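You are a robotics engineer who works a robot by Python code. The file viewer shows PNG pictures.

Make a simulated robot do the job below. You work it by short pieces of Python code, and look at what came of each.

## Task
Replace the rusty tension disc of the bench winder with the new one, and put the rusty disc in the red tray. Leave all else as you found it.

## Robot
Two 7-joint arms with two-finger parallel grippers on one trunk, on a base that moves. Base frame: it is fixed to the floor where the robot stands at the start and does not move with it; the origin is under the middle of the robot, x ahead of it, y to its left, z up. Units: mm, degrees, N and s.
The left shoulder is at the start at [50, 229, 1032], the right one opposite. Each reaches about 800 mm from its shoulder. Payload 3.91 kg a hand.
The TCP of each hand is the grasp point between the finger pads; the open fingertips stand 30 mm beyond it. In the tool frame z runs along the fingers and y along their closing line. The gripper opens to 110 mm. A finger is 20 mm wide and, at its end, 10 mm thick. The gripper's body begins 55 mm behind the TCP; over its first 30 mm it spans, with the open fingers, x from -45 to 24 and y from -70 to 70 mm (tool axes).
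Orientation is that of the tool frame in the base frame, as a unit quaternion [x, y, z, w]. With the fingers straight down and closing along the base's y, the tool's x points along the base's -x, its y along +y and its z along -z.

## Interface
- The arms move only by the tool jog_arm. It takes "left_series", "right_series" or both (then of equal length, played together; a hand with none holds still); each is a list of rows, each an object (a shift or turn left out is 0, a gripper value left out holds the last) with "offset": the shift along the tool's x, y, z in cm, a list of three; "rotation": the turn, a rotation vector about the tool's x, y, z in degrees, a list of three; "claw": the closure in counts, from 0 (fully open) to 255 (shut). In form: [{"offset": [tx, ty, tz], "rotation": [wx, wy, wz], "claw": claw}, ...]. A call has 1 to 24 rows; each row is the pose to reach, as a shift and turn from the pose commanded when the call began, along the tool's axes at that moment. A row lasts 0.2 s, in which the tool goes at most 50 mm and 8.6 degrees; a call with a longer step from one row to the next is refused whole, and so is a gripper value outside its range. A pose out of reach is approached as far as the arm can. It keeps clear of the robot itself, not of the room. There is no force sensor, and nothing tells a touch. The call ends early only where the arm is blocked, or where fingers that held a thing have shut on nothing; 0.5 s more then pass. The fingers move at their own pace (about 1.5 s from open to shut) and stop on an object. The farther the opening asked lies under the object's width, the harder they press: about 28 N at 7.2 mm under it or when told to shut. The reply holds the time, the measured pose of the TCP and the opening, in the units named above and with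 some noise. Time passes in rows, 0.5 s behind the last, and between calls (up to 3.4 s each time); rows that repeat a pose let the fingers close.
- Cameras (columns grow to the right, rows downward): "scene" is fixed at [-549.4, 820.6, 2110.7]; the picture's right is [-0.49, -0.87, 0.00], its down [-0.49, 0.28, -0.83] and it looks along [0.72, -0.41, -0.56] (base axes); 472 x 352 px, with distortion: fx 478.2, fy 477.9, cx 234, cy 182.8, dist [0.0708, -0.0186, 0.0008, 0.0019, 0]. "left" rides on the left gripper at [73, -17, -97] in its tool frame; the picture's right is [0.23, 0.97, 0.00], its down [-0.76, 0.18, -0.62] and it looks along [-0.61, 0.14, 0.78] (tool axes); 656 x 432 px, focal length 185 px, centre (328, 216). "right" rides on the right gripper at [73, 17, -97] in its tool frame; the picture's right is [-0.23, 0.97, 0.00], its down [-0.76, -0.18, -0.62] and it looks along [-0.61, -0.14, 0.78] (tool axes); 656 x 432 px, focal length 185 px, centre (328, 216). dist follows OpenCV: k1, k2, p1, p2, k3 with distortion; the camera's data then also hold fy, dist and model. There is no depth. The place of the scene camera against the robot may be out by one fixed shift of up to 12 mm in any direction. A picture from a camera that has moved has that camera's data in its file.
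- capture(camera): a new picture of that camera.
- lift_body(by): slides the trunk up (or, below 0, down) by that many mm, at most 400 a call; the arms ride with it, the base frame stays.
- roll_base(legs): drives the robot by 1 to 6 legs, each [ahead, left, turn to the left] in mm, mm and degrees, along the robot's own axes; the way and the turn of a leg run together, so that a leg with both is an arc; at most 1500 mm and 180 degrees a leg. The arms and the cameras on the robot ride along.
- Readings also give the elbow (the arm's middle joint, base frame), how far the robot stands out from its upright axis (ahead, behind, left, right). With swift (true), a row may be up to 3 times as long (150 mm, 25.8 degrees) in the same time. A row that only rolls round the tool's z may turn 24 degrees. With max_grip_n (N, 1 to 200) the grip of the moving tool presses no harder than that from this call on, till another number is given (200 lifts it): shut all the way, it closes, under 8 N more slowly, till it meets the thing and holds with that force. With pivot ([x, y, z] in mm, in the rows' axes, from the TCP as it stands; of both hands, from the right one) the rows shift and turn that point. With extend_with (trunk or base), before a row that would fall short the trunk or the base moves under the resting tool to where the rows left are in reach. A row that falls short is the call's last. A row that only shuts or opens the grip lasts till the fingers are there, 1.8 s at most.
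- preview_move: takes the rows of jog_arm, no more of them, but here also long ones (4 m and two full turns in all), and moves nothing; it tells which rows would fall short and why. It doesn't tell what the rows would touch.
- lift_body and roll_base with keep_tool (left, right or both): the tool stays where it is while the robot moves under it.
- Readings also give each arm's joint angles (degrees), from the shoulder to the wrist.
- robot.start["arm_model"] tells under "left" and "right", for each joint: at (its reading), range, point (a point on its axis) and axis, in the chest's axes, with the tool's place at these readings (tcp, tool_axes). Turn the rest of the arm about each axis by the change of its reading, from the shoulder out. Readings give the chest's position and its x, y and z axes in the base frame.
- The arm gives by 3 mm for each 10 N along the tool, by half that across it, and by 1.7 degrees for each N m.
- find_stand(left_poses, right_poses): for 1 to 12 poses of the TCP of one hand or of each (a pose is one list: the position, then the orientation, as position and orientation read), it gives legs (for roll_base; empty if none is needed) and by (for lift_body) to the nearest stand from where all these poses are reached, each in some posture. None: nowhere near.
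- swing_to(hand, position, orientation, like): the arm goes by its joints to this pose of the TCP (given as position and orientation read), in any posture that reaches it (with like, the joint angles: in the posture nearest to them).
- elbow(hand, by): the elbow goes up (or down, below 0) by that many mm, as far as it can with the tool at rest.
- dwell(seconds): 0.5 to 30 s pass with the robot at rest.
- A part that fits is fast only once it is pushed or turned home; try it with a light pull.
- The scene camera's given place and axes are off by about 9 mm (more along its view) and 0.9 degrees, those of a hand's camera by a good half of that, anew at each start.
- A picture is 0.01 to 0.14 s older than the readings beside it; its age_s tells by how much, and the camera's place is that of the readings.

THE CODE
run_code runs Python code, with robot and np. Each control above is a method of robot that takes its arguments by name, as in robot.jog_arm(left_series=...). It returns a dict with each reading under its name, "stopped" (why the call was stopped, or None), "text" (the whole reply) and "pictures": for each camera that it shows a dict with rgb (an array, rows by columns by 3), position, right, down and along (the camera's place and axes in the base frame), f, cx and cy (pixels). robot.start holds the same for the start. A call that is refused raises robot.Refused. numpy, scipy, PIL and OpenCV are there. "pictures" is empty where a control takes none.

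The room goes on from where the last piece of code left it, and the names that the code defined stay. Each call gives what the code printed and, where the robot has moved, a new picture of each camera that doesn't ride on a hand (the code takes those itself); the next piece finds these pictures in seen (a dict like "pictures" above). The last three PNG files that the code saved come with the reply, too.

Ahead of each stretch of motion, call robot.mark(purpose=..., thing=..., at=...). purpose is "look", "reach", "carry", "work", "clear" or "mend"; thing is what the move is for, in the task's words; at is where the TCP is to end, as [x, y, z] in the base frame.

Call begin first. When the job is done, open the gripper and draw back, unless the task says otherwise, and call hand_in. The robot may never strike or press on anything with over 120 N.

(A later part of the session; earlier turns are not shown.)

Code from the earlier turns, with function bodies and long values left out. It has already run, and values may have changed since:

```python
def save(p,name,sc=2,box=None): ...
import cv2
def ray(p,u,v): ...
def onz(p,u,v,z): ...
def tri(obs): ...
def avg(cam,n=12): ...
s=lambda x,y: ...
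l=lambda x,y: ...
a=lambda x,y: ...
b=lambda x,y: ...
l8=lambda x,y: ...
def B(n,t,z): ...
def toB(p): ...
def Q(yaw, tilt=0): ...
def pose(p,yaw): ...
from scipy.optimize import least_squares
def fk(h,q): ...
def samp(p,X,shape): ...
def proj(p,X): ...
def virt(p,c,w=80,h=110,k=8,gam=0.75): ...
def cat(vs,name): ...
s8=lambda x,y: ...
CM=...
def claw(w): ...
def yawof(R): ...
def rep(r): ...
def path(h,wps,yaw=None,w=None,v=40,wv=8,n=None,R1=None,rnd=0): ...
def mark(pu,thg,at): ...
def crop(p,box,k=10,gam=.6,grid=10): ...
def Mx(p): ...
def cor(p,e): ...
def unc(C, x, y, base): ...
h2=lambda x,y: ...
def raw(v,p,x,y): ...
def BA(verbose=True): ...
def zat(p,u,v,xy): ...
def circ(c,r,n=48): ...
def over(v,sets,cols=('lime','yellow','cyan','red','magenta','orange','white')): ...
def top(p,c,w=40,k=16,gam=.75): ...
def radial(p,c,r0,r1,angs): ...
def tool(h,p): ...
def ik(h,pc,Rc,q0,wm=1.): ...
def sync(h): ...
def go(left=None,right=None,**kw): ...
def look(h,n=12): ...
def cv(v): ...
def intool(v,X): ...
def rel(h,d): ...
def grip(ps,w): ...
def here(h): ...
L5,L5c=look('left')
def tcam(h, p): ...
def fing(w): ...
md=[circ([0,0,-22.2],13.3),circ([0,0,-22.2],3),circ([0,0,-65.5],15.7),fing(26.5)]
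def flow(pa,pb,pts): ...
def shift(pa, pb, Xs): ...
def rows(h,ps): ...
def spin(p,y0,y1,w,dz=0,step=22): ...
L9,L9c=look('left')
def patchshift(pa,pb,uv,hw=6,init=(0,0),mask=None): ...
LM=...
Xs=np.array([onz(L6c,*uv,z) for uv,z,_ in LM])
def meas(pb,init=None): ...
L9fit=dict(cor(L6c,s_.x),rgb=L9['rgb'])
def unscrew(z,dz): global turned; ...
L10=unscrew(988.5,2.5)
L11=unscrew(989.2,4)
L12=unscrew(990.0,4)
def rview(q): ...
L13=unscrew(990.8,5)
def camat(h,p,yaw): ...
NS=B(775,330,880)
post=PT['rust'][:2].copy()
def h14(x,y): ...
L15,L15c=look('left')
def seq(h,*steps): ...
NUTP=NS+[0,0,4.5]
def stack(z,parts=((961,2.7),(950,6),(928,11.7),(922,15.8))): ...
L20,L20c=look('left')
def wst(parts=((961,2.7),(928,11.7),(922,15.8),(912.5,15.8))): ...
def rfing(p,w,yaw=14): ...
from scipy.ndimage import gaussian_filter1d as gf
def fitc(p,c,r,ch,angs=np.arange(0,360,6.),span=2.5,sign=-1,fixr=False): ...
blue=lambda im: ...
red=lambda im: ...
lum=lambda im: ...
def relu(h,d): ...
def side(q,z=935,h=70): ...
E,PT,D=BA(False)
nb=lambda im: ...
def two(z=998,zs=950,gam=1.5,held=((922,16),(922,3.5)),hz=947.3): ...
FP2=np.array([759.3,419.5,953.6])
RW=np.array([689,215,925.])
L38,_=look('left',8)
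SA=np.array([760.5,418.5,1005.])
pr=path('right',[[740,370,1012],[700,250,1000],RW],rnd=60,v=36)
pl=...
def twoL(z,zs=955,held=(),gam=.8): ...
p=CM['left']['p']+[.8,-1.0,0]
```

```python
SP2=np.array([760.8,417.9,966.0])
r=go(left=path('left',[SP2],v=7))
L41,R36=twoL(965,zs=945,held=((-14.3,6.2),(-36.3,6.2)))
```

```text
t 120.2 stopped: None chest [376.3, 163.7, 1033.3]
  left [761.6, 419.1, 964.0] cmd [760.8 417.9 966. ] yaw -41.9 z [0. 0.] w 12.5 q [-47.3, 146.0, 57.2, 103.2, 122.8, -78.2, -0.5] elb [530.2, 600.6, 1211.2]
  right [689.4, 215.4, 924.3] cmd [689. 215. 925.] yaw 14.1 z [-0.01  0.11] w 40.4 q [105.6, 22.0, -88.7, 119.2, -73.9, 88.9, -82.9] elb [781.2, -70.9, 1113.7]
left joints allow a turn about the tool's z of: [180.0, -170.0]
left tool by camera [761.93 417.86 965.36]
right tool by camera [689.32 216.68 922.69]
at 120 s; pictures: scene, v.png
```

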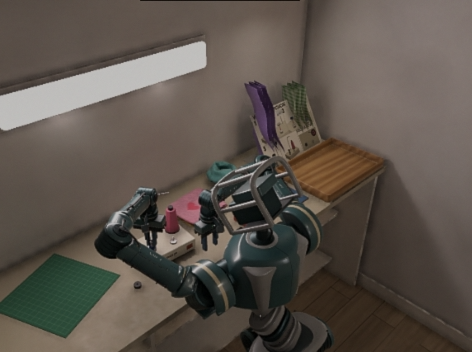

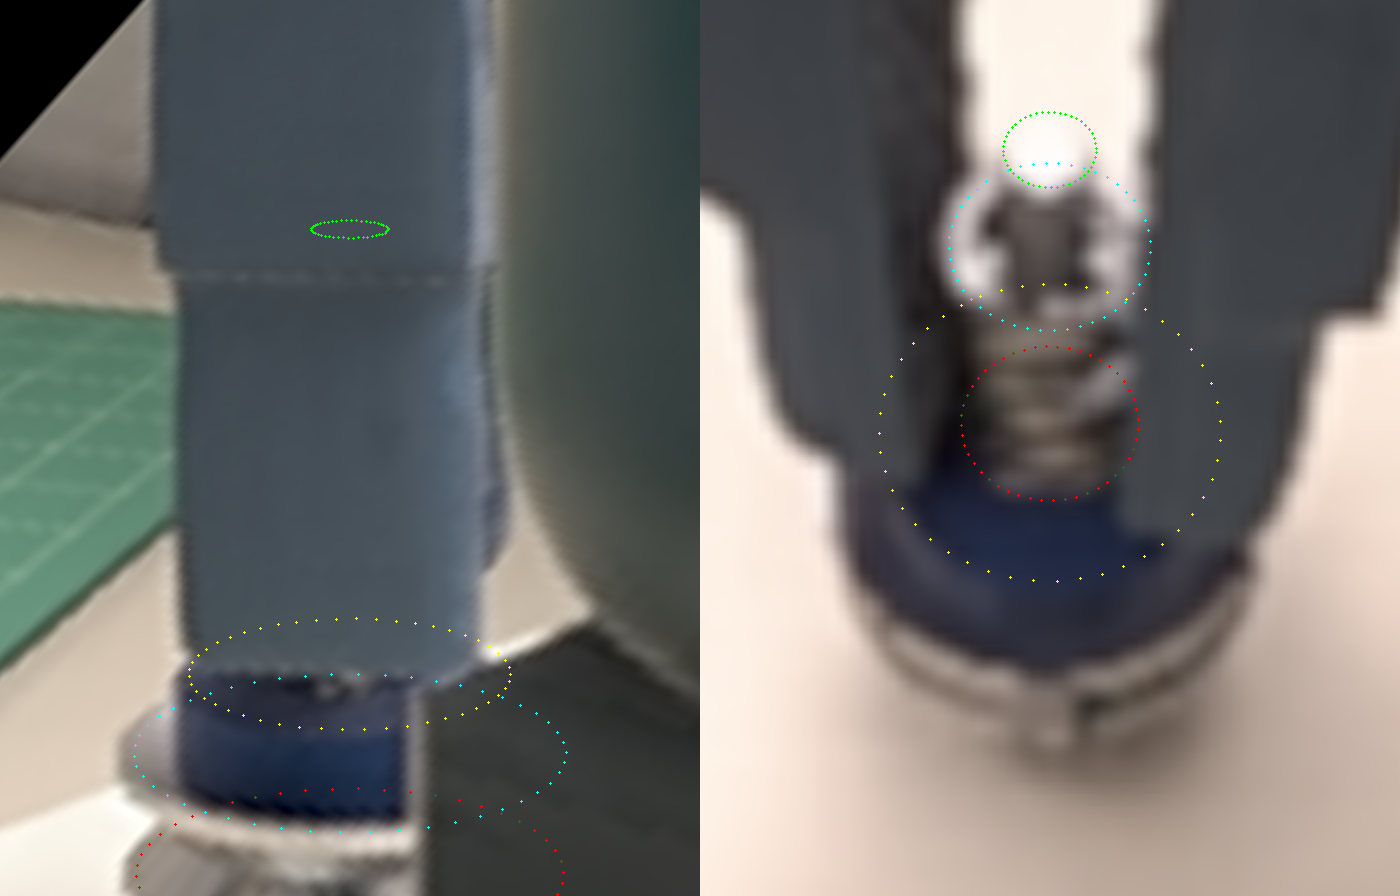

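```python
mark('clear','spring of the bench winder',SP2+[0,0,38])
r=go(left=seq('left',lambda:[(SP2,CM['left']['R'],claw(40))],lambda:path('left',[SP2+[0,0,38]],n=2)))
mark('reach','thumb nut of the bench winder',NUTP)
r=go(left=seq('left',lambda:path('left',[[*NS[:2],1005],NUTP+[0,0,20]],yaw=21,rnd=70,v=30),lambda:path('left',[NUTP+[0,0,1]],n=3)))
L42,_=look('left');R37,R37c=look('right')
nm=[circ([0,0,-21.3],13.3),circ([0,0,-21.3],2.8)]
cat([over(virt(tcam('left',q),[0,0,-25],50,50,14),nm) for q in (L15,L42)],'v.png')
cat([virt(R37c,[*post,940],50,64,14)],'w.png')
```

```text
t 121.7 stopped: None chest [376.3, 163.6, 1033.3]
  left [760.0, 417.7, 1001.4] cmd [ 760.8  417.9 1004. ] yaw -42.1 z [0. 0.] w 39.6 q [-44.2, 146.5, 59.0, 100.3, 126.1, -82.8, -2.1] elb [520.0, 595.5, 1218.9]
  right [689.3, 215.4, 924.3] cmd [689. 215. 925.] yaw 14.1 z [-0.01  0.11] w 40.4 q [105.6, 22.0, -88.8, 119.2, -74.0, 88.9, -82.9] elb [781.2, -70.9, 1113.7]
left joints allow a turn about the tool's z of: [180.0, -170.0]
t 124.6 stopped: None chest [376.2, 163.6, 1034.1]
  left [665.1, 514.6, 883.9] cmd [666.79 514.7  885.5 ] yaw 21.0 z [-0.13  0.09] w 39.6 q [-37.3, 123.5, 35.8, 124.3, 108.9, -70.8, 58.3] elb [427.0, 673.7, 1165.5]
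  right [689.3, 215.4, 924.3] cmd [689. 215. 925.] yaw 14.1 z [-0.01  0.11] w 40.4 q [105.5, 22.0, -88.8, 119.3, -74.1, 88.9, -82.8] elb [781.2, -70.9, 1113.7]
left joints allow a turn about the tool's z of: [230.0, -120.0]
left tool by camera [665.32 513.48 885.61]
right tool by camera [689.23 216.69 922.7 ]
at 125 s; pictures: scene, v.png, w.png
```

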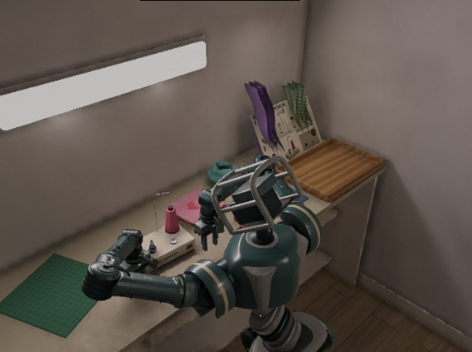

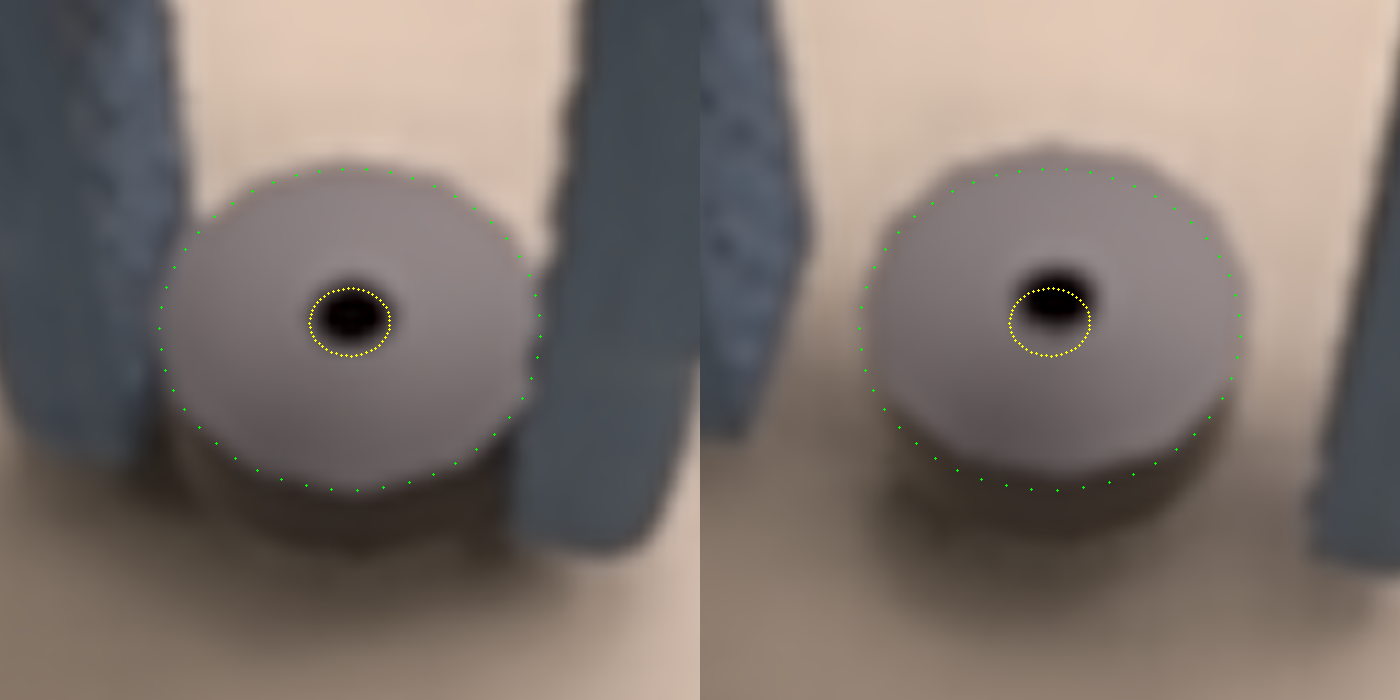

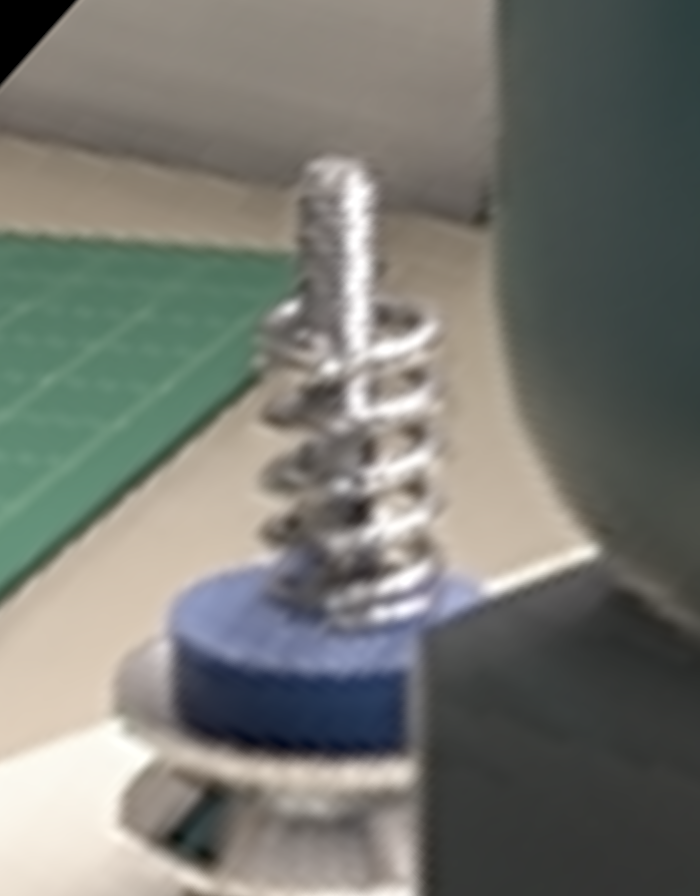

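```python
p=relu('left',[.9,-.4,0])
r=go(left=grip(path('left',[p],n=1),0),max_grip_n=24)
L43,_=look('left')
cat([over(virt(tcam('left',q),[0,0,-25],50,50,14),nm) for q in (L15,L43)],'w.png')
assert 25<r['left_gripper_width']<28
mark('carry','thumb nut of the bench winder',[*post,991])
NA=np.array([760.9,418.5,1002.])
r=go(left=seq('left',lambda:path('left',[p+[0,0,10]],n=1),lambda:path('left',[[*NS[:2],1005],[*NA[:2],1024],NA+[0,0,8]],yaw=117,rnd=45,v=25,wv=7.8),lambda:path('left',[NA],n=3)))
NH=((-21.3,13.3),(-21.3,2.8))
L44,R38=twoL(1001,held=NH)
```

```text
t 125.5 stopped: None chest [376.2, 163.6, 1034.1]
  left [666.9, 515.7, 885.3] cmd [667.78 514.65 885.5 ] yaw 21.0 z [-0.13  0.09] w 26.3 q [-37.5, 123.7, 35.9, 124.0, 109.0, -70.7, 58.1] elb [430.2, 673.6, 1168.2]
  right [689.3, 215.4, 924.3] cmd [689. 215. 925.] yaw 14.1 z [-0.01  0.11] w 40.4 q [105.5, 22.0, -88.8, 119.3, -74.1, 88.9, -82.8] elb [781.2, -70.9, 1113.7]
left joints allow a turn about the tool's z of: [230.0, -120.0]
left tool by camera [668.53 515.05 882.99]
t 129.5 stopped: None chest [376.5, 164.3, 1033.3]
  left [759.6, 417.6, 1000.3] cmd [ 760.9  418.5 1002. ] yaw 117.1 z [ 0. -0.] w 26.3 q [-44.3, 146.4, 59.1, 100.5, 125.9, -82.7, 157.2] elb [522.9, 599.6, 1214.1]
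  right [689.3, 215.4, 924.4] cmd [689. 215. 925.] yaw 14.1 z [-0.01  0.11] w 40.4 q [105.6, 22.0, -88.7, 119.2, -73.9, 89.0, -82.9] elb [781.2, -70.9, 1113.7]
left joints allow a turn about the tool's z of: [330.0, -10.0]
left tool by camera [ 761.86  417.3  1000.85]
right tool by camera [689.34 216.69 922.8 ]
at 130 s; pictures: scene, w.png, v.png
```

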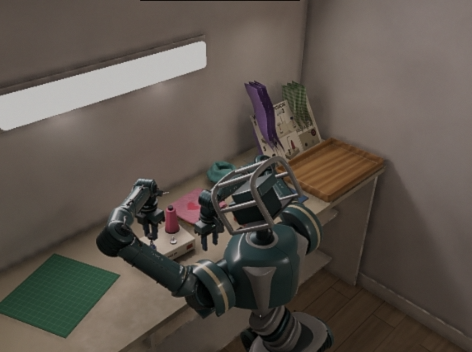

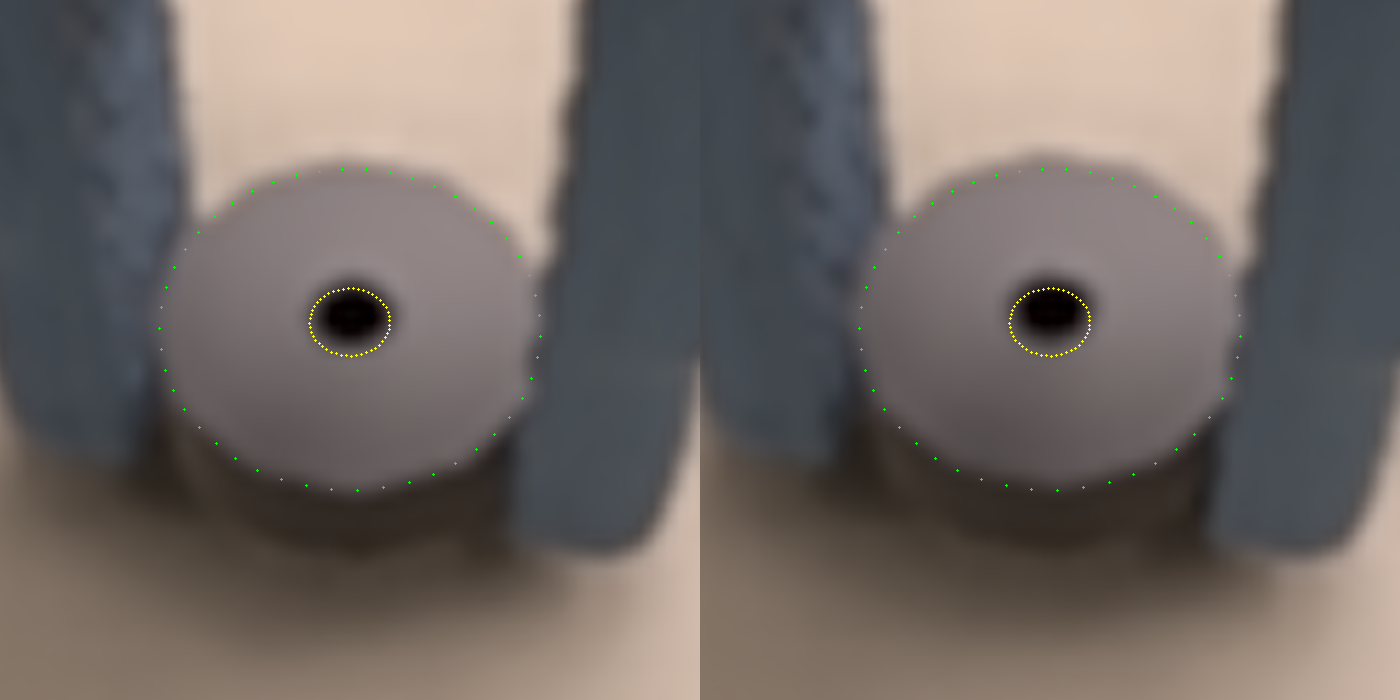

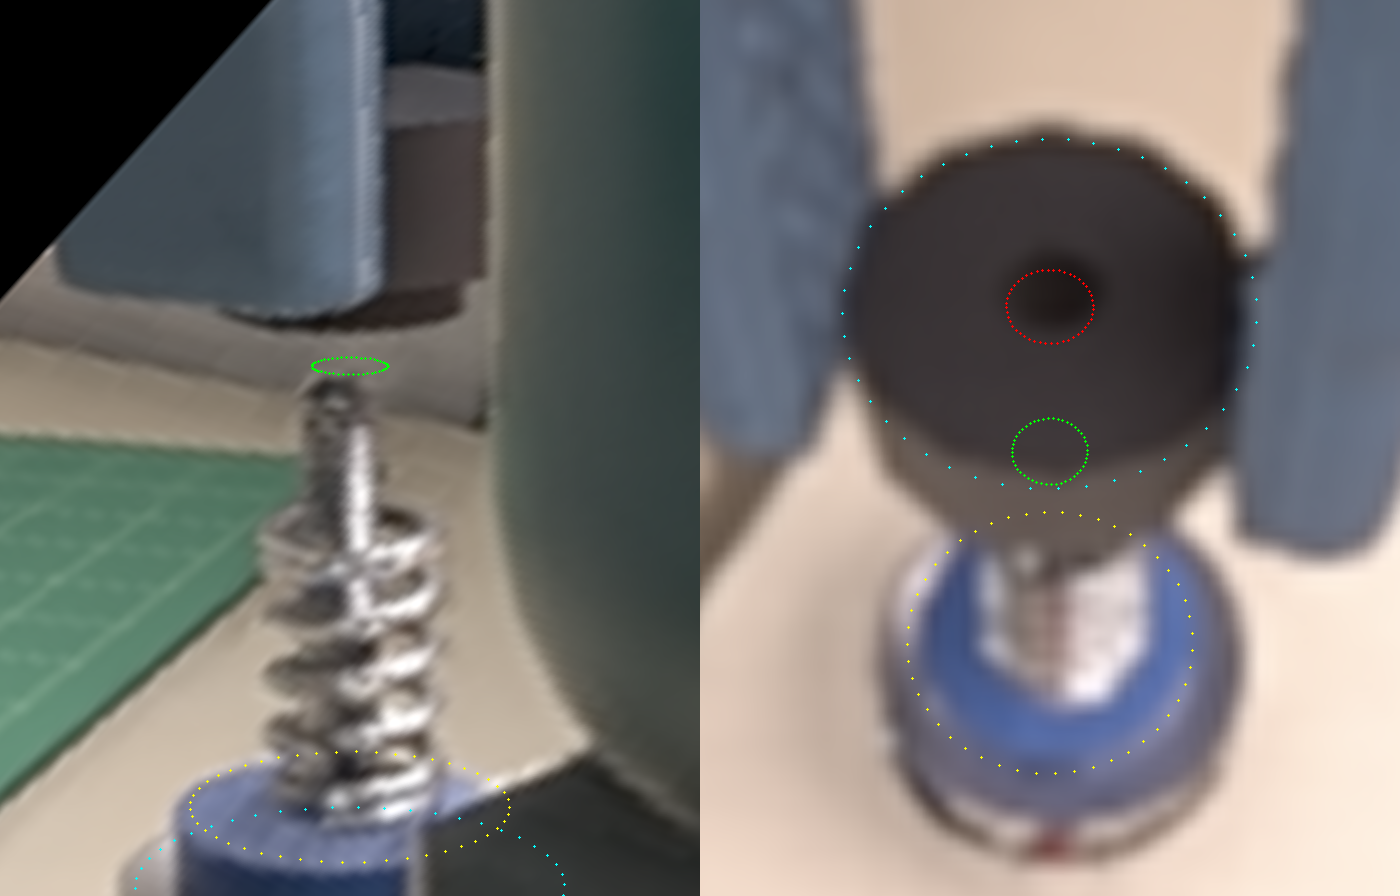

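```python
def meas2(pb,zn=None):
    ref=L9;refc=L9fit;X=Xs[:7];uv0=proj(refc,X)
    pb0=cor(pb,E['left']);init=proj(dict(refc,position=refc['position']+pb['position']-L9['position']),X)-uv0
    sh=[patchshift(ref,pb,uv,lm[2],init=i0) for uv,lm,i0 in zip(uv0,LM,init)]
    q=uv0+np.array([x[0] for x in sh])
    s_=least_squares(lambda e:(proj(cor(refc,e),X)-q).ravel(),np.zeros(6),loss='soft_l1',f_scale=.1);pc=cor(refc,s_.x)
    un=np.array(h2(655,392))+[-.16,.72];ns=patchshift(ref,pb,h2(655,409),7)
    print('cam',pc['position']-refc['position'],'res',np.abs(s_.fun).max(),'nut',zat(pc,*(un+ns[0]),np.array([761.3,419.17])))
for q in (L10,L11,L12,L13,L44): meas2(q)
```

```text
cam [ 0.55 -0.32  1.92] res 0.27937408640744366 nut [761.31 419.18 967.26]
cam [0.28 0.17 1.97] res 0.21698078398722487 nut [761.3  419.17 968.32]
cam [ 1.02 -0.41  2.45] res 0.9433112865450539 nut [761.32 419.18 969.02]
cam [-0.21  0.26  9.22] res 0.41764659597060927 nut [761.49 419.32 976.51]
cam [-0.3  -0.3  15.16] res 0.6243746866857123 nut [760.74 418.71 981.75]
at 130 s; pictures: none, as the robot has not moved
```

```python
p=CM['left']['p']+[.4,.4,0]
r=go(left=seq('left',lambda:path('left',[p+[0,0,-1]],n=1),lambda:path('left',[p+[0,0,-7.5]],n=4)))
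L45,R39=twoL(994,held=NH);meas2(L45)
```

```text
t 130.7 stopped: None chest [376.4, 164.1, 1033.4]
  left [760.8, 419.2, 995.7] cmd [761.3 418.9 994.5] yaw 117.1 z [ 0.1  -0.06] w 26.3 q [-44.7, 146.1, 58.7, 101.0, 125.4, -81.9, 157.1] elb [520.3, 600.7, 1213.2]
  right [689.2, 215.2, 924.4] cmd [689. 215. 925.] yaw 14.1 z [-0.01  0.11] w 40.4 q [105.6, 22.0, -88.7, 119.2, -73.9, 89.0, -82.9] elb [781.2, -70.9, 1113.7]
left joints allow a turn about the tool's z of: [330.0, -10.0]
left tool by camera [761.4  417.26 995.64]
right tool by camera [689.24 216.5  922.8 ]
cam [-4.86 -3.74 -2.42] res 7.371884074677354 nut [758.76 417.26 970.8 ]
at 131 s; pictures: scene, v.png
```

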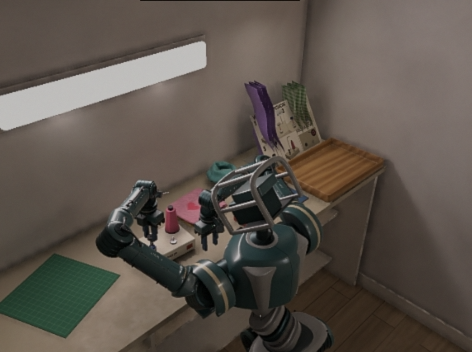

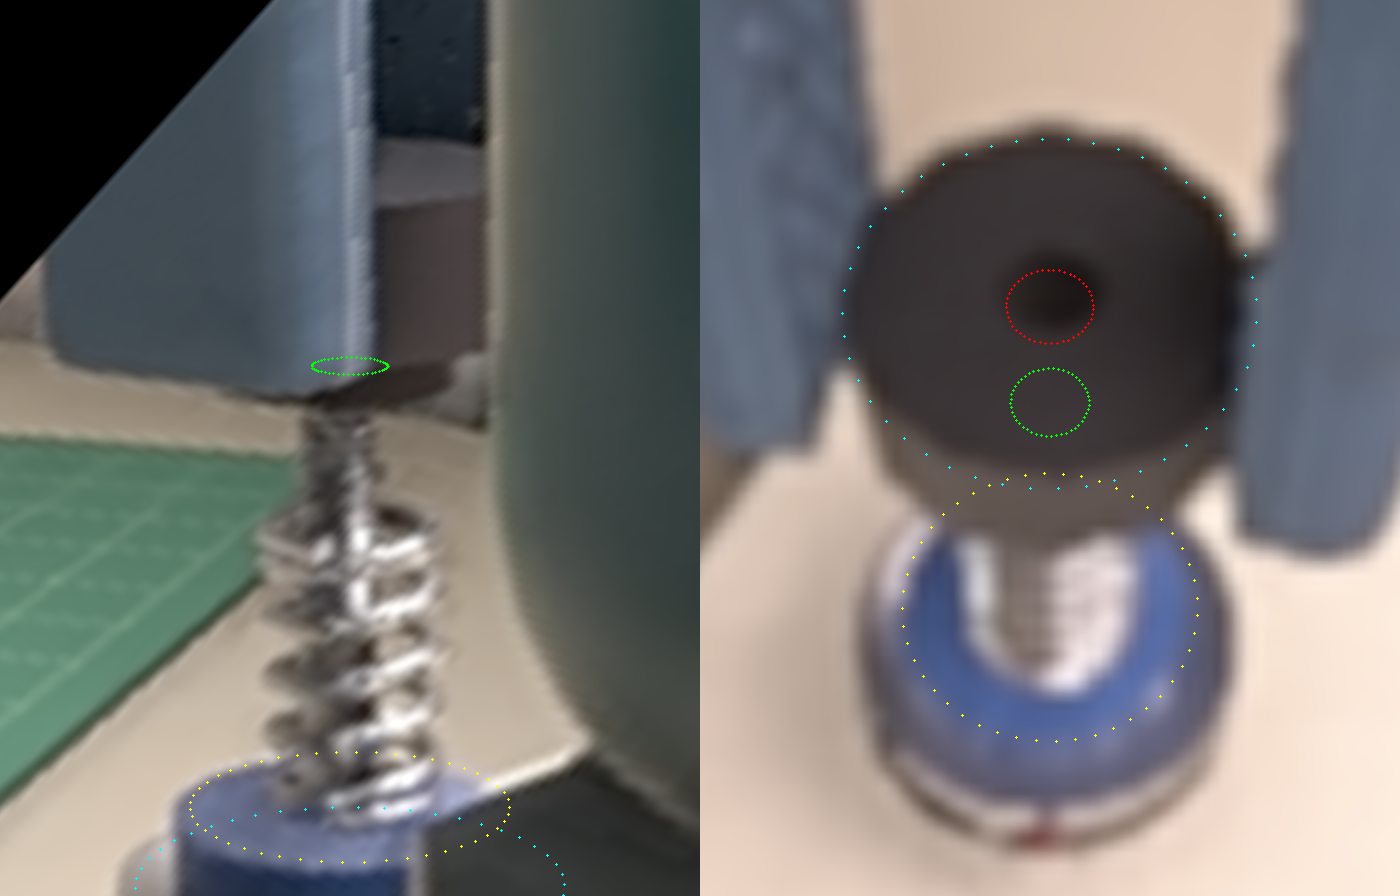

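```python
def meas2(pb):
    ref=L9;refc=L9fit;X=Xs[:7];uv0=proj(refc,X)
    init=proj(dict(refc,position=refc['position']+pb['position']-L9['position']),X)-uv0
    A=np.float32(ref['rgb']);Bb=np.float32(pb['rgb'])
    for i in range(4):
        u_,v_=np.round(uv0[i]).astype(int);hw=LM[i][2];a_,b_=np.round(uv0[i]+init[i]).astype(int);m=7
        y0=max(0,b_-hw-m);x0=a_-hw-m
        cc=cv2.matchTemplate(Bb[y0:b_+hw+m+1,x0:a_+hw+m+1],A[v_-hw:v_+hw+1,u_-hw:u_+hw+1],cv2.TM_CCOEFF_NORMED)
        j,k=np.unravel_index(cc.argmax(),cc.shape);init[i]=[x0+k+hw-u_,y0+j+hw-v_]
    for n_ in (4,7):
        q=uv0[:n_]+np.array([patchshift(ref,pb,uv0[i],LM[i][2],init=init[i])[0] for i in range(n_)])
        s_=least_squares(lambda e:(proj(cor(refc,e),X[:n_])-q).ravel(),np.zeros(6),loss='soft_l1',f_scale=.1);pc=cor(refc,s_.x);init=proj(pc,X)-uv0
    un=np.array(h2(655,392))+[-.16,.72];ns=patchshift(ref,pb,h2(655,409),7)
    print('cam',pc['position']-refc['position'],'res %.2f'%np.abs(s_.fun).max(),'nut',zat(pc,*(un+ns[0]),np.array([761.3,419.17])))
meas2(L45)
p=CM['left']['p']+[.3,-.55,0]
r=go(left=seq('left',lambda:path('left',[p],n=1),lambda:path('left',[p+[0,0,-3]],n=2)))
L46,R40=twoL(991,held=NH);meas2(L46)
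```

```text
cam [0.63 1.21 8.91] res 0.75 nut [761.92 419.68 976.64]
t 131.4 stopped: None chest [376.5, 164.2, 1033.3]
  left [759.6, 419.0, 990.4] cmd [761.6  418.35 991.5 ] yaw 117.1 z [ 0. -0.] w 26.3 q [-44.9, 146.2, 58.4, 101.3, 125.1, -81.4, 157.3] elb [523.0, 599.1, 1214.0]
  right [689.3, 215.4, 924.3] cmd [689. 215. 925.] yaw 14.1 z [-0.01  0.11] w 40.4 q [105.6, 22.0, -88.7, 119.2, -73.9, 89.0, -82.9] elb [779.0, -70.1, 1112.1]
left joints allow a turn about the tool's z of: [330.0, -10.0]
left tool by camera [760.83 419.28 991.4 ]
right tool by camera [689.33 216.69 922.69]
cam [0.56 0.83 4.95] res 0.41 nut [761.65 419.46 972.85]
at 131 s; pictures: scene, v.png
```

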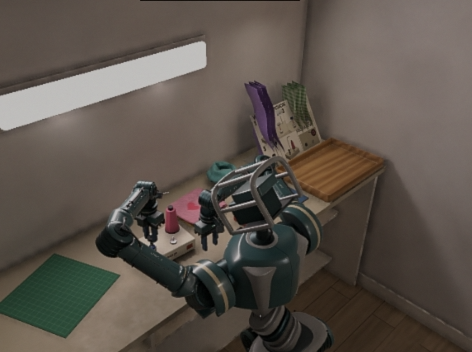

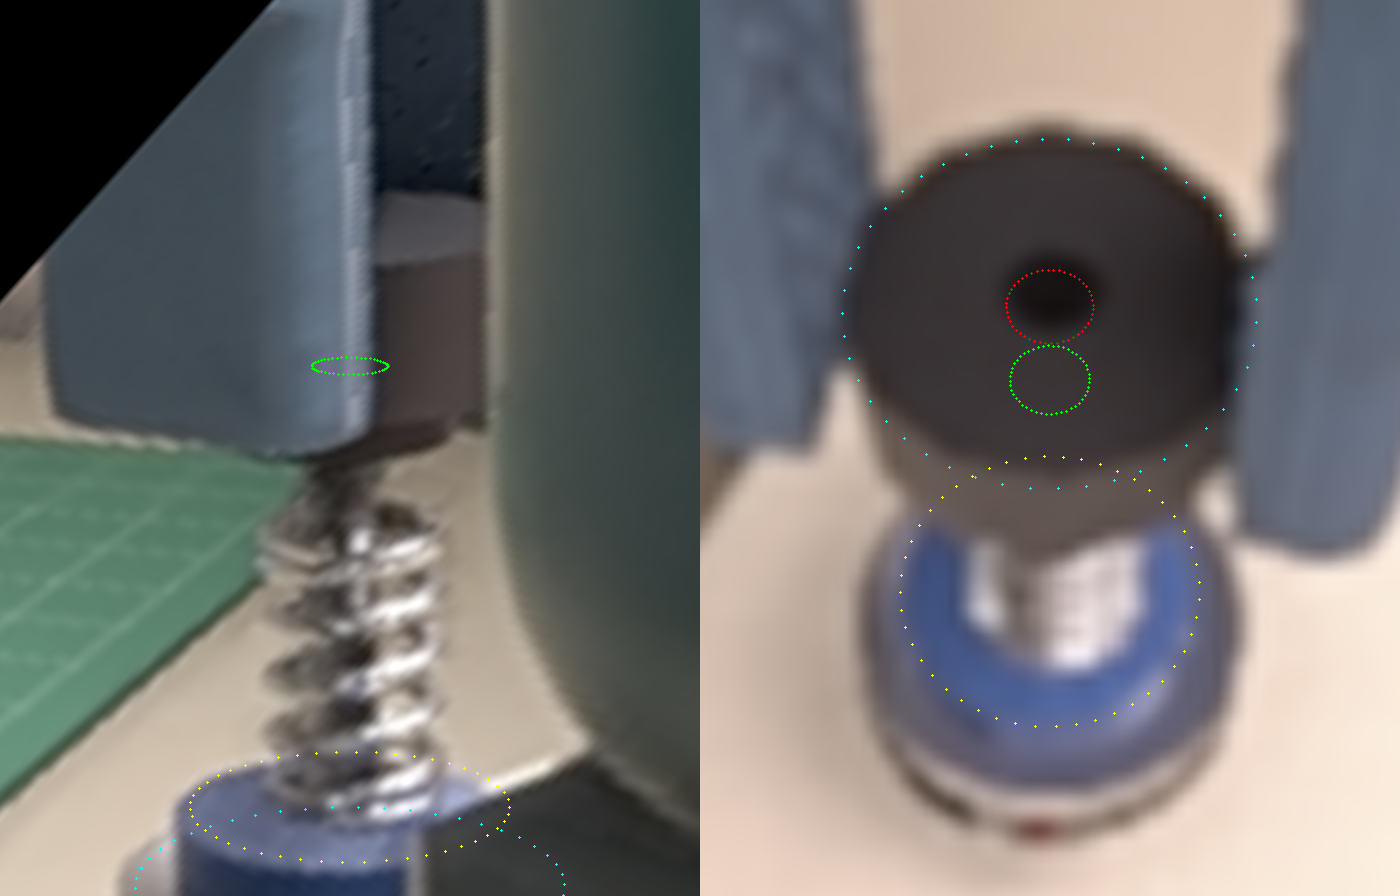

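```python
RO=cor(R40,E['right'])
def rs(q,zs=955): return virt(dict(RO,rgb=q['rgb']),[*post,zs],40,50,12)
mark('work','thumb nut of the bench winder',[*post,985])
p=np.array([761.3,418.1,987.5])
r=go(left=path('left',[p],n=2))
L47,_=look('left');meas2(L47);R41,_=look('right')
r=go(left=spin(p,117,-183,0,dz=-1,step=20))
L48,_=look('left');R42,_=look('right')
cat([rs(q) for q in(R40,R41,R42)],'v.png')
cat([over(virt(tcam('left',q),[0,0,-30],70,80,10),md) for q in(L47,L48)],'w.png')
```

```text
t 132.0 stopped: None chest [376.4, 164.2, 1033.4]
  left [760.1, 418.6, 989.1] cmd [761.3 418.1 987.5] yaw 117.1 z [ 0.1  -0.06] w 26.3 q [-45.1, 146.1, 58.3, 101.5, 125.0, -81.0, 157.4] elb [524.8, 600.4, 1215.0]
  right [689.1, 215.4, 924.5] cmd [689. 215. 925.] yaw 14.1 z [-0.01  0.11] w 40.4 q [105.6, 22.0, -88.7, 119.2, -73.9, 89.0, -82.9] elb [780.5, -72.3, 1113.2]
left joints allow a turn about the tool's z of: [330.0, -10.0]
left tool by camera [761.23 417.99 990.22]
cam [0.77 0.41 2.35] res 0.35 nut [761.48 419.32 969.2 ]
right tool by camera [689.16 216.7  922.82]
t 135.8 stopped: None chest [376.9, 164.4, 1033.7]
  left [760.8, 419.0, 987.6] cmd [761.3 418.1 986.5] yaw 177.2 z [0.23 0.22] w 26.3 q [-56.0, 142.1, 72.7, 101.8, 116.4, -89.3, -137.1] elb [538.7, 621.3, 1172.0]
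  right [689.2, 215.4, 924.3] cmd [689. 215. 925.] yaw 14.1 z [-0.01  0.11] w 40.4 q [105.5, 22.0, -88.9, 119.3, -74.1, 88.9, -82.8] elb [780.5, -72.3, 1113.2]
left joints allow a turn about the tool's z of: [30.0, -310.0]
left tool by camera [762.69 418.8  989.04]
right tool by camera [689.23 216.66 922.7 ]
at 136 s; pictures: scene, v.png, w.png
```

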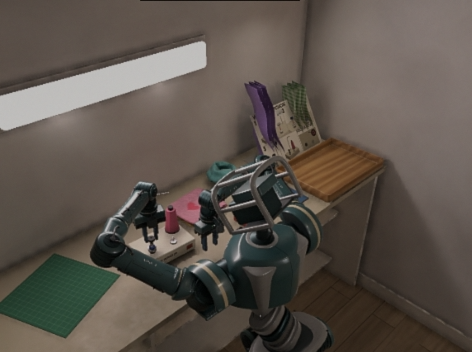

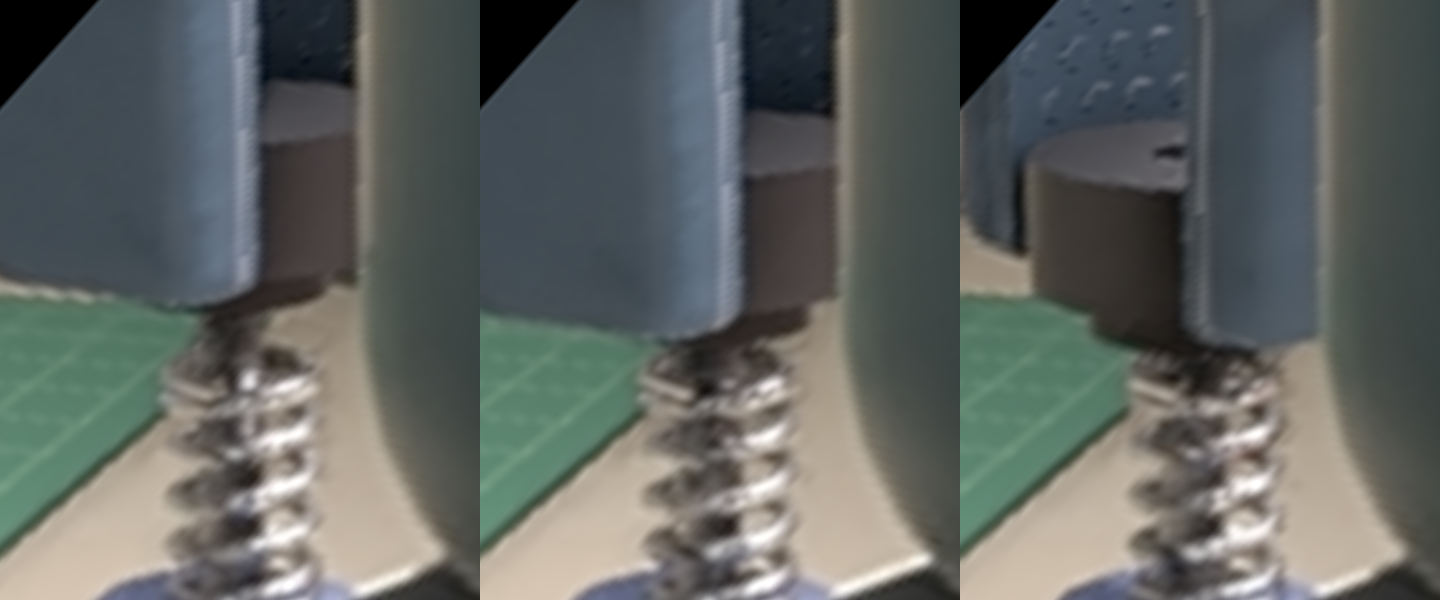

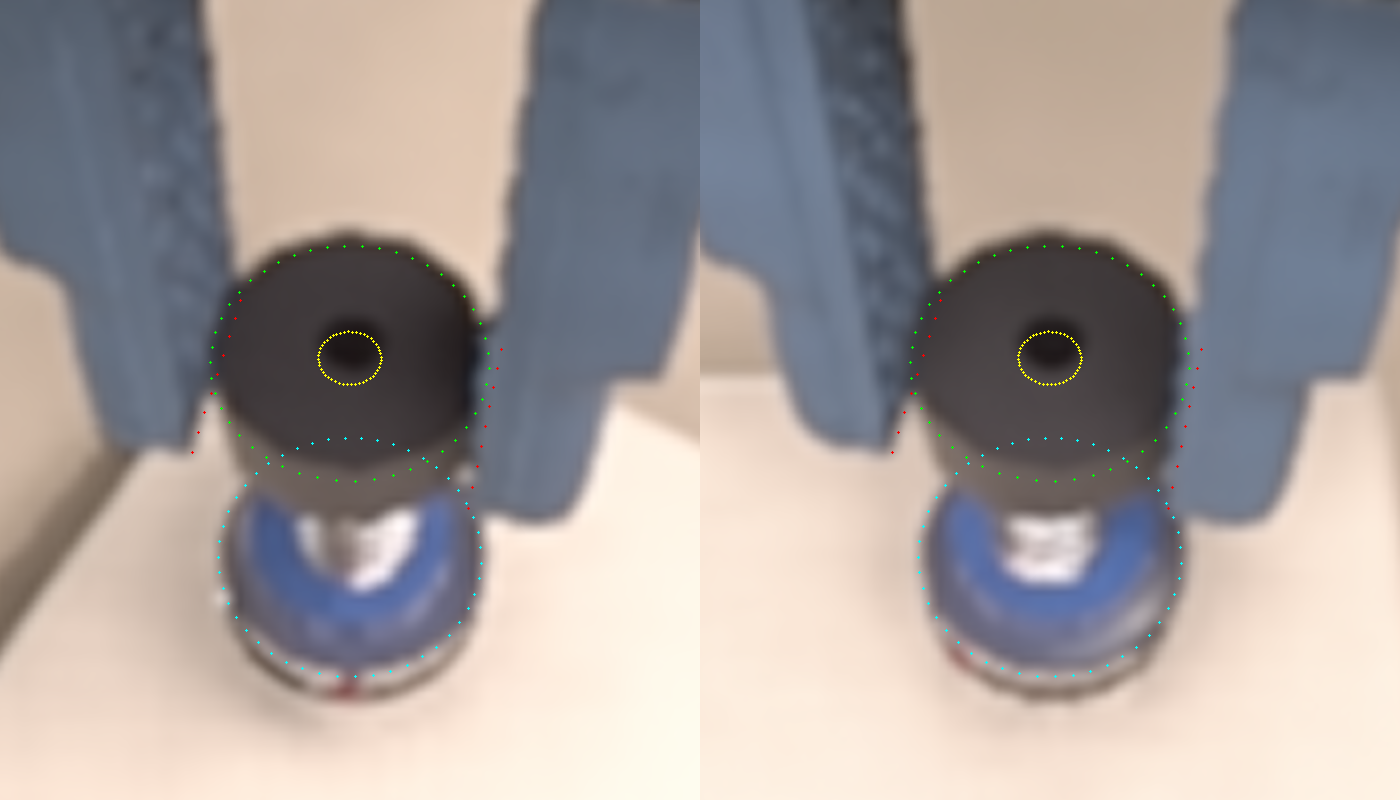

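```python
PX=[760.9,418.4]
def regrip(z):
    p=np.array([*PX,z]);y0=-183
    go(left=[(p,Q(y0),255),(p,Q(y0),claw(36))]+spin(p,y0,117,36)+[(p,Q(117),255)])
    q,_=look('left');meas2(q);return q
def screw(ang,dz):
    go(left=spin(CM['left']['p'],117,117-ang,0,dz=dz));q,_=look('right');return q
def nuth(q):
    ua=proj(RO,[*post,921])[0]+[0,0];X=[*(post+np.array([-.8,.58])*8),962];un=proj(RO,X)[0]
    ub=proj(RO,[*(post+np.array([-.8,.58])*9),921])[0]
    s0=patchshift(R42,q,ub,10)[0]
    g=[]
    v=virt(dict(RO,rgb=q['rgb'],cx=328+s0[0],cy=216+s0[1]),[*post,955],40,50,12,gam=1)['rgb'].mean(2)
    col=gf(v[:,150:200].mean(1),3,order=1);print('ref shift',s0,'edge px',165+col[165:270].argmin())
nuth(R42)
L49=regrip(989.3)
R43=screw(300,-2);nuth(R43)
cat([rs(q) for q in(R42,R43)],'v.png')
```

```text
ref shift [ 0. -0.] edge px 187
t 140.4 stopped: None chest [377.2, 164.4, 1033.2]
  left [760.3, 419.3, 987.6] cmd [760.9 418.4 989.3] yaw 117.5 z [0.06 0.1 ] w 26.3 q [-44.0, 146.9, 56.6, 101.7, 125.8, -79.9, 157.2] elb [521.7, 598.1, 1217.9]
  right [689.3, 215.4, 924.3] cmd [689. 215. 925.] yaw 14.1 z [-0.01  0.11] w 40.4 q [105.5, 22.0, -88.8, 119.2, -74.0, 88.9, -82.9] elb [780.5, -72.3, 1113.2]
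left joints allow a turn about the tool's z of: [330.0, -10.0]
left tool by camera [760.97 417.65 988.3 ]
cam [1.26 0.04 0.61] res 0.22 nut [761.45 419.29 968.23]
t 143.8 stopped: None chest [377.4, 164.3, 1033.3]
  left [760.6, 419.2, 986.5] cmd [760.9 418.4 987.3] yaw 176.8 z [ 0. -0.] w 26.3 q [-55.6, 142.2, 72.0, 101.8, 116.8, -88.9, -137.8] elb [539.0, 621.1, 1175.2]
  right [689.5, 215.2, 924.2] cmd [689. 215. 925.] yaw 14.1 z [-0.01  0.11] w 40.4 q [105.5, 22.0, -88.8, 119.2, -74.0, 88.9, -82.9] elb [780.5, -72.3, 1113.2]
left joints allow a turn about the tool's z of: [30.0, -310.0]
right tool by camera [689.48 216.48 922.56]
ref shift [ 1.19 -0.08] edge px 195
at 144 s; pictures: scene, v.png
```

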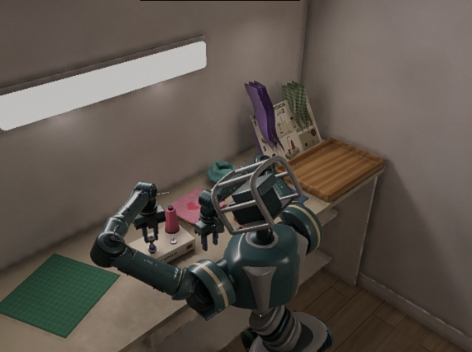

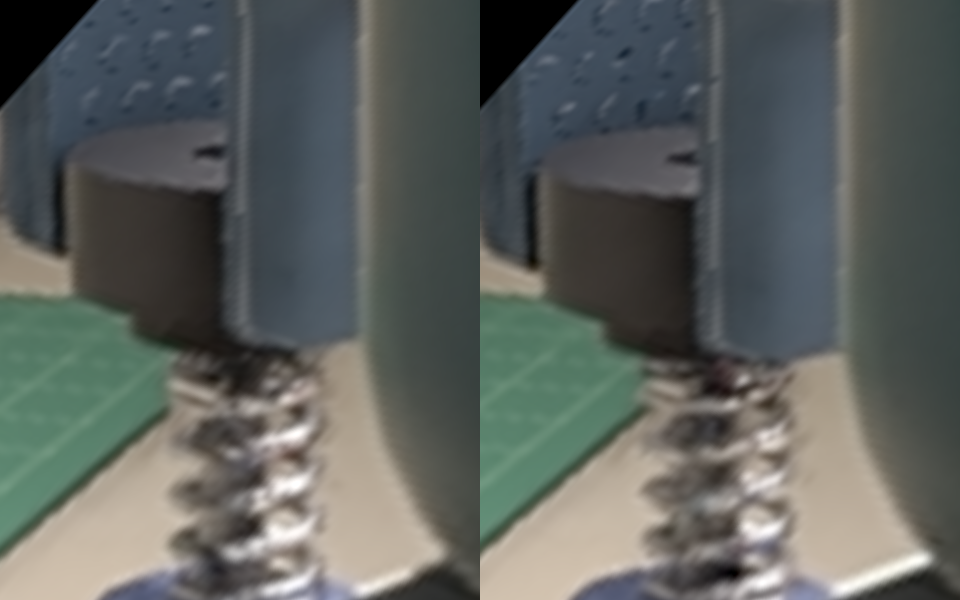

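```python
L50=regrip(988.8);R44=screw(300,-1.5);nuth(R44)
L51=regrip(988.0);R45=screw(300,-1.5);nuth(R45)
L52=regrip(987.2)
cat([rs(q) for q in(R43,R44,R45)],'v.png')
```

```text
t 148.4 stopped: None chest [377.1, 164.4, 1032.7]
  left [759.9, 419.4, 987.8] cmd [760.9 418.4 988.8] yaw 117.1 z [-0.29  0.18] w 26.3 q [-44.1, 146.9, 56.6, 101.4, 126.0, -80.2, 156.7] elb [521.1, 595.8, 1218.2]
  right [689.2, 215.4, 924.3] cmd [689. 215. 925.] yaw 14.1 z [-0.01  0.11] w 40.4 q [105.6, 22.0, -88.7, 119.2, -73.9, 89.0, -82.9] elb [780.5, -69.3, 1110.3]
left joints allow a turn about the tool's z of: [330.0, -10.0]
left tool by camera [761.43 419.17 989.29]
cam [0.84 0.28 0.15] res 0.28 nut [761.35 419.21 967.17]
t 151.8 stopped: None chest [377.2, 164.5, 1033.4]
  left [759.9, 419.1, 987.2] cmd [760.9 418.4 987.3] yaw 176.9 z [ 0.11 -0.  ] w 26.3 q [-55.5, 142.1, 71.9, 101.9, 116.9, -88.8, -137.7] elb [532.4, 620.3, 1173.7]
  right [689.3, 215.4, 924.2] cmd [689. 215. 925.] yaw 14.1 z [-0.01  0.11] w 40.4 q [105.5, 22.0, -88.8, 119.3, -74.0, 88.9, -82.8] elb [779.5, -72.3, 1114.4]
left joints allow a turn about the tool's z of: [30.0, -310.0]
right tool by camera [689.3  216.67 922.58]
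ref shift [0.81 0.06] edge px 205
t 156.4 stopped: None chest [375.7, 163.7, 1035.1]
  left [759.7, 419.4, 986.9] cmd [760.9 418.4 988. ] yaw 117.0 z [0.22 0.14] w 26.3 q [-44.2, 146.6, 56.6, 102.1, 125.5, -79.7, 157.0] elb [520.0, 597.7, 1219.8]
  right [689.3, 215.4, 924.3] cmd [689. 215. 925.] yaw 14.1 z [-0.01  0.11] w 40.4 q [105.5, 22.0, -88.9, 119.3, -74.1, 88.9, -82.8] elb [779.5, -72.3, 1114.4]
left joints allow a turn about the tool's z of: [330.0, -10.0]
left tool by camera [760.49 419.49 986.22]
cam [-0.    0.52 -0.69] res 0.20 nut [761.31 419.18 966.48]
t 159.9 stopped: None chest [375.6, 163.7, 1034.6]
  left [760.0, 418.7, 985.4] cmd [760.9 418.4 986.5] yaw 176.8 z [-0.11  0.  ] w 26.3 q [-55.3, 142.3, 71.4, 102.0, 117.1, -88.5, -137.9] elb [534.7, 620.4, 1172.2]
  right [689.3, 215.4, 924.3] cmd [689. 215. 925.] yaw 14.1 z [-0.01  0.11] w 40.4 q [105.5, 22.0, -88.8, 119.2, -74.0, 88.9, -82.8] elb [779.5, -72.3, 1114.4]
left joints allow a turn about the tool's z of: [30.0, -310.0]
right tool by camera [689.34 216.67 922.7 ]
ref shift [ 0.42 -0.28] edge px 217
t 164.5 stopped: None chest [375.7, 163.7, 1034.7]
  left [760.4, 418.8, 985.1] cmd [760.9 418.4 987.2] yaw 116.9 z [ 0.1  -0.06] w 26.3 q [-44.3, 146.6, 56.6, 102.0, 125.5, -79.7, 156.9] elb [520.7, 598.1, 1217.4]
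  right [689.3, 215.4, 924.3] cmd [689. 215. 925.] yaw 14.1 z [-0.01  0.11] w 40.4 q [105.5, 22.0, -88.8, 119.3, -74.0, 88.9, -82.8] elb [779.5, -72.3, 1114.4]
left joints allow a turn about the tool's z of: [330.0, -10.0]
left tool by camera [762.24 418.17 985.89]
cam [ 0.5   0.66 -1.64] res 0.30 nut [761.45 419.3  965.79]
at 165 s; pictures: scene, v.png
```

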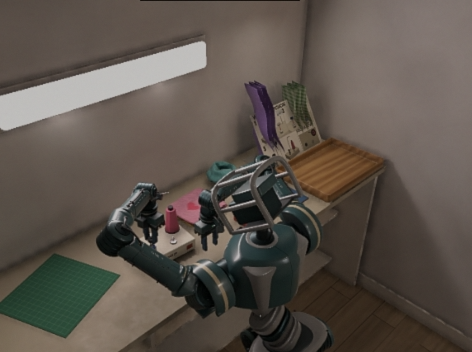

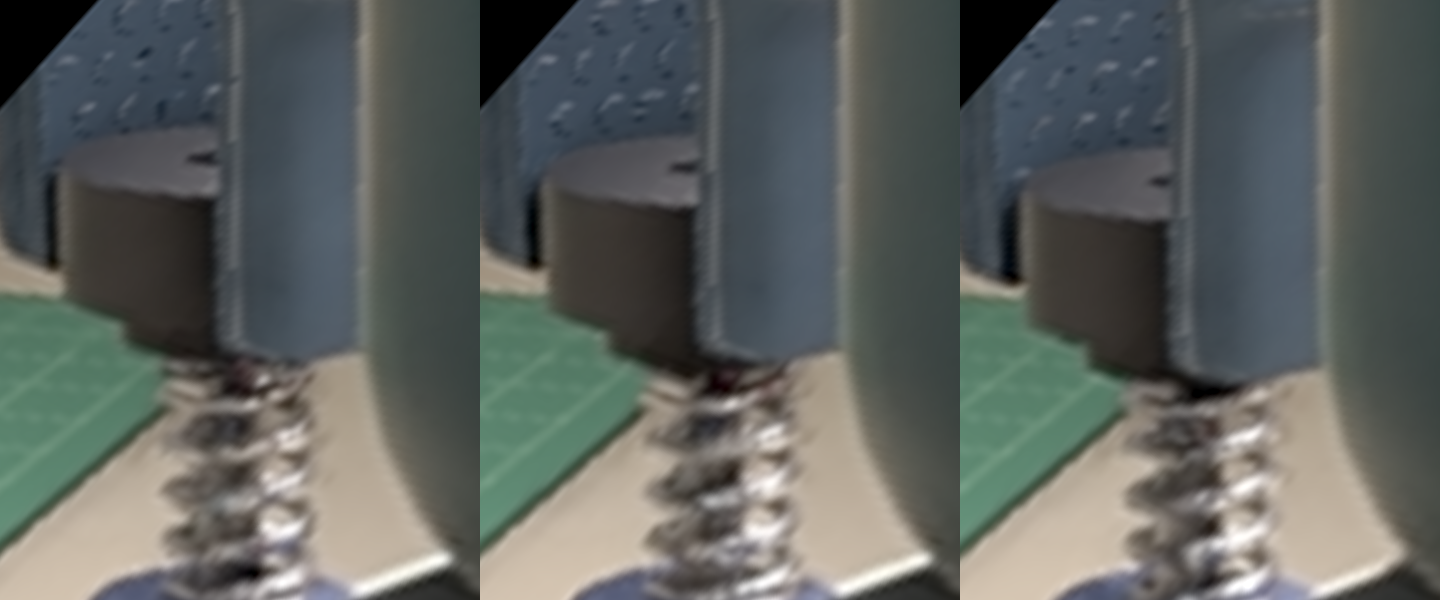

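```python
def polyang(q):
    Tq=tcam('left',q);an=np.r_[-56:57:2]*1.
    c,r_,_=fitc(Tq,[0.3,0,-21.3],13.3,lum,angs=an,sign=1,fixr=True)
    rr,g=radial(Tq,c,12.3,14.5,an);A=np.radians(an)
    M=np.stack([A*0+1,np.cos(A),np.sin(A),np.cos(12*A),np.sin(12*A)],1);k=np.linalg.lstsq(M,rr,rcond=None)[0]
    print('vertex at %.1f amp %.2f'%(np.degrees(np.arctan2(k[4],k[3]))/12%30,np.hypot(k[3],k[4])))
polyang(L52)
r=go(left=spin(CM['left']['p'],117,-33,0,dz=-.5,step=15))
L53,_=look('left');R46,_=look('right');polyang(L53);polyang(L5)
cat([virt(tcam('left',q),[0,0,-30],44,60,15) for q in(L5,L53)],'v.png');cat([rs(R45),rs(R46)],'w.png')
```

```text
vertex at 15.2 amp 0.05
t 167.6 stopped: None chest [375.8, 163.8, 1035.1]
  left [760.6, 419.1, 985.4] cmd [760.9 418.4 986.7] yaw -32.8 z [0. 0.] w 26.3 q [-56.6, 142.0, 73.0, 102.0, 116.2, -89.3, 12.9] elb [537.3, 622.9, 1170.9]
  right [689.4, 215.4, 924.2] cmd [689. 215. 925.] yaw 14.1 z [-0.01  0.11] w 40.4 q [105.5, 22.0, -88.9, 119.3, -74.1, 88.9, -82.8] elb [779.5, -72.3, 1114.4]
left joints allow a turn about the tool's z of: [180.0, -160.0]
left tool by camera [760.16 418.3  985.73]
right tool by camera [689.4  216.76 922.57]
vertex at 16.1 amp 0.14
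vertex at 13.9 amp 0.11
at 168 s; pictures: scene, v.png, w.png
```

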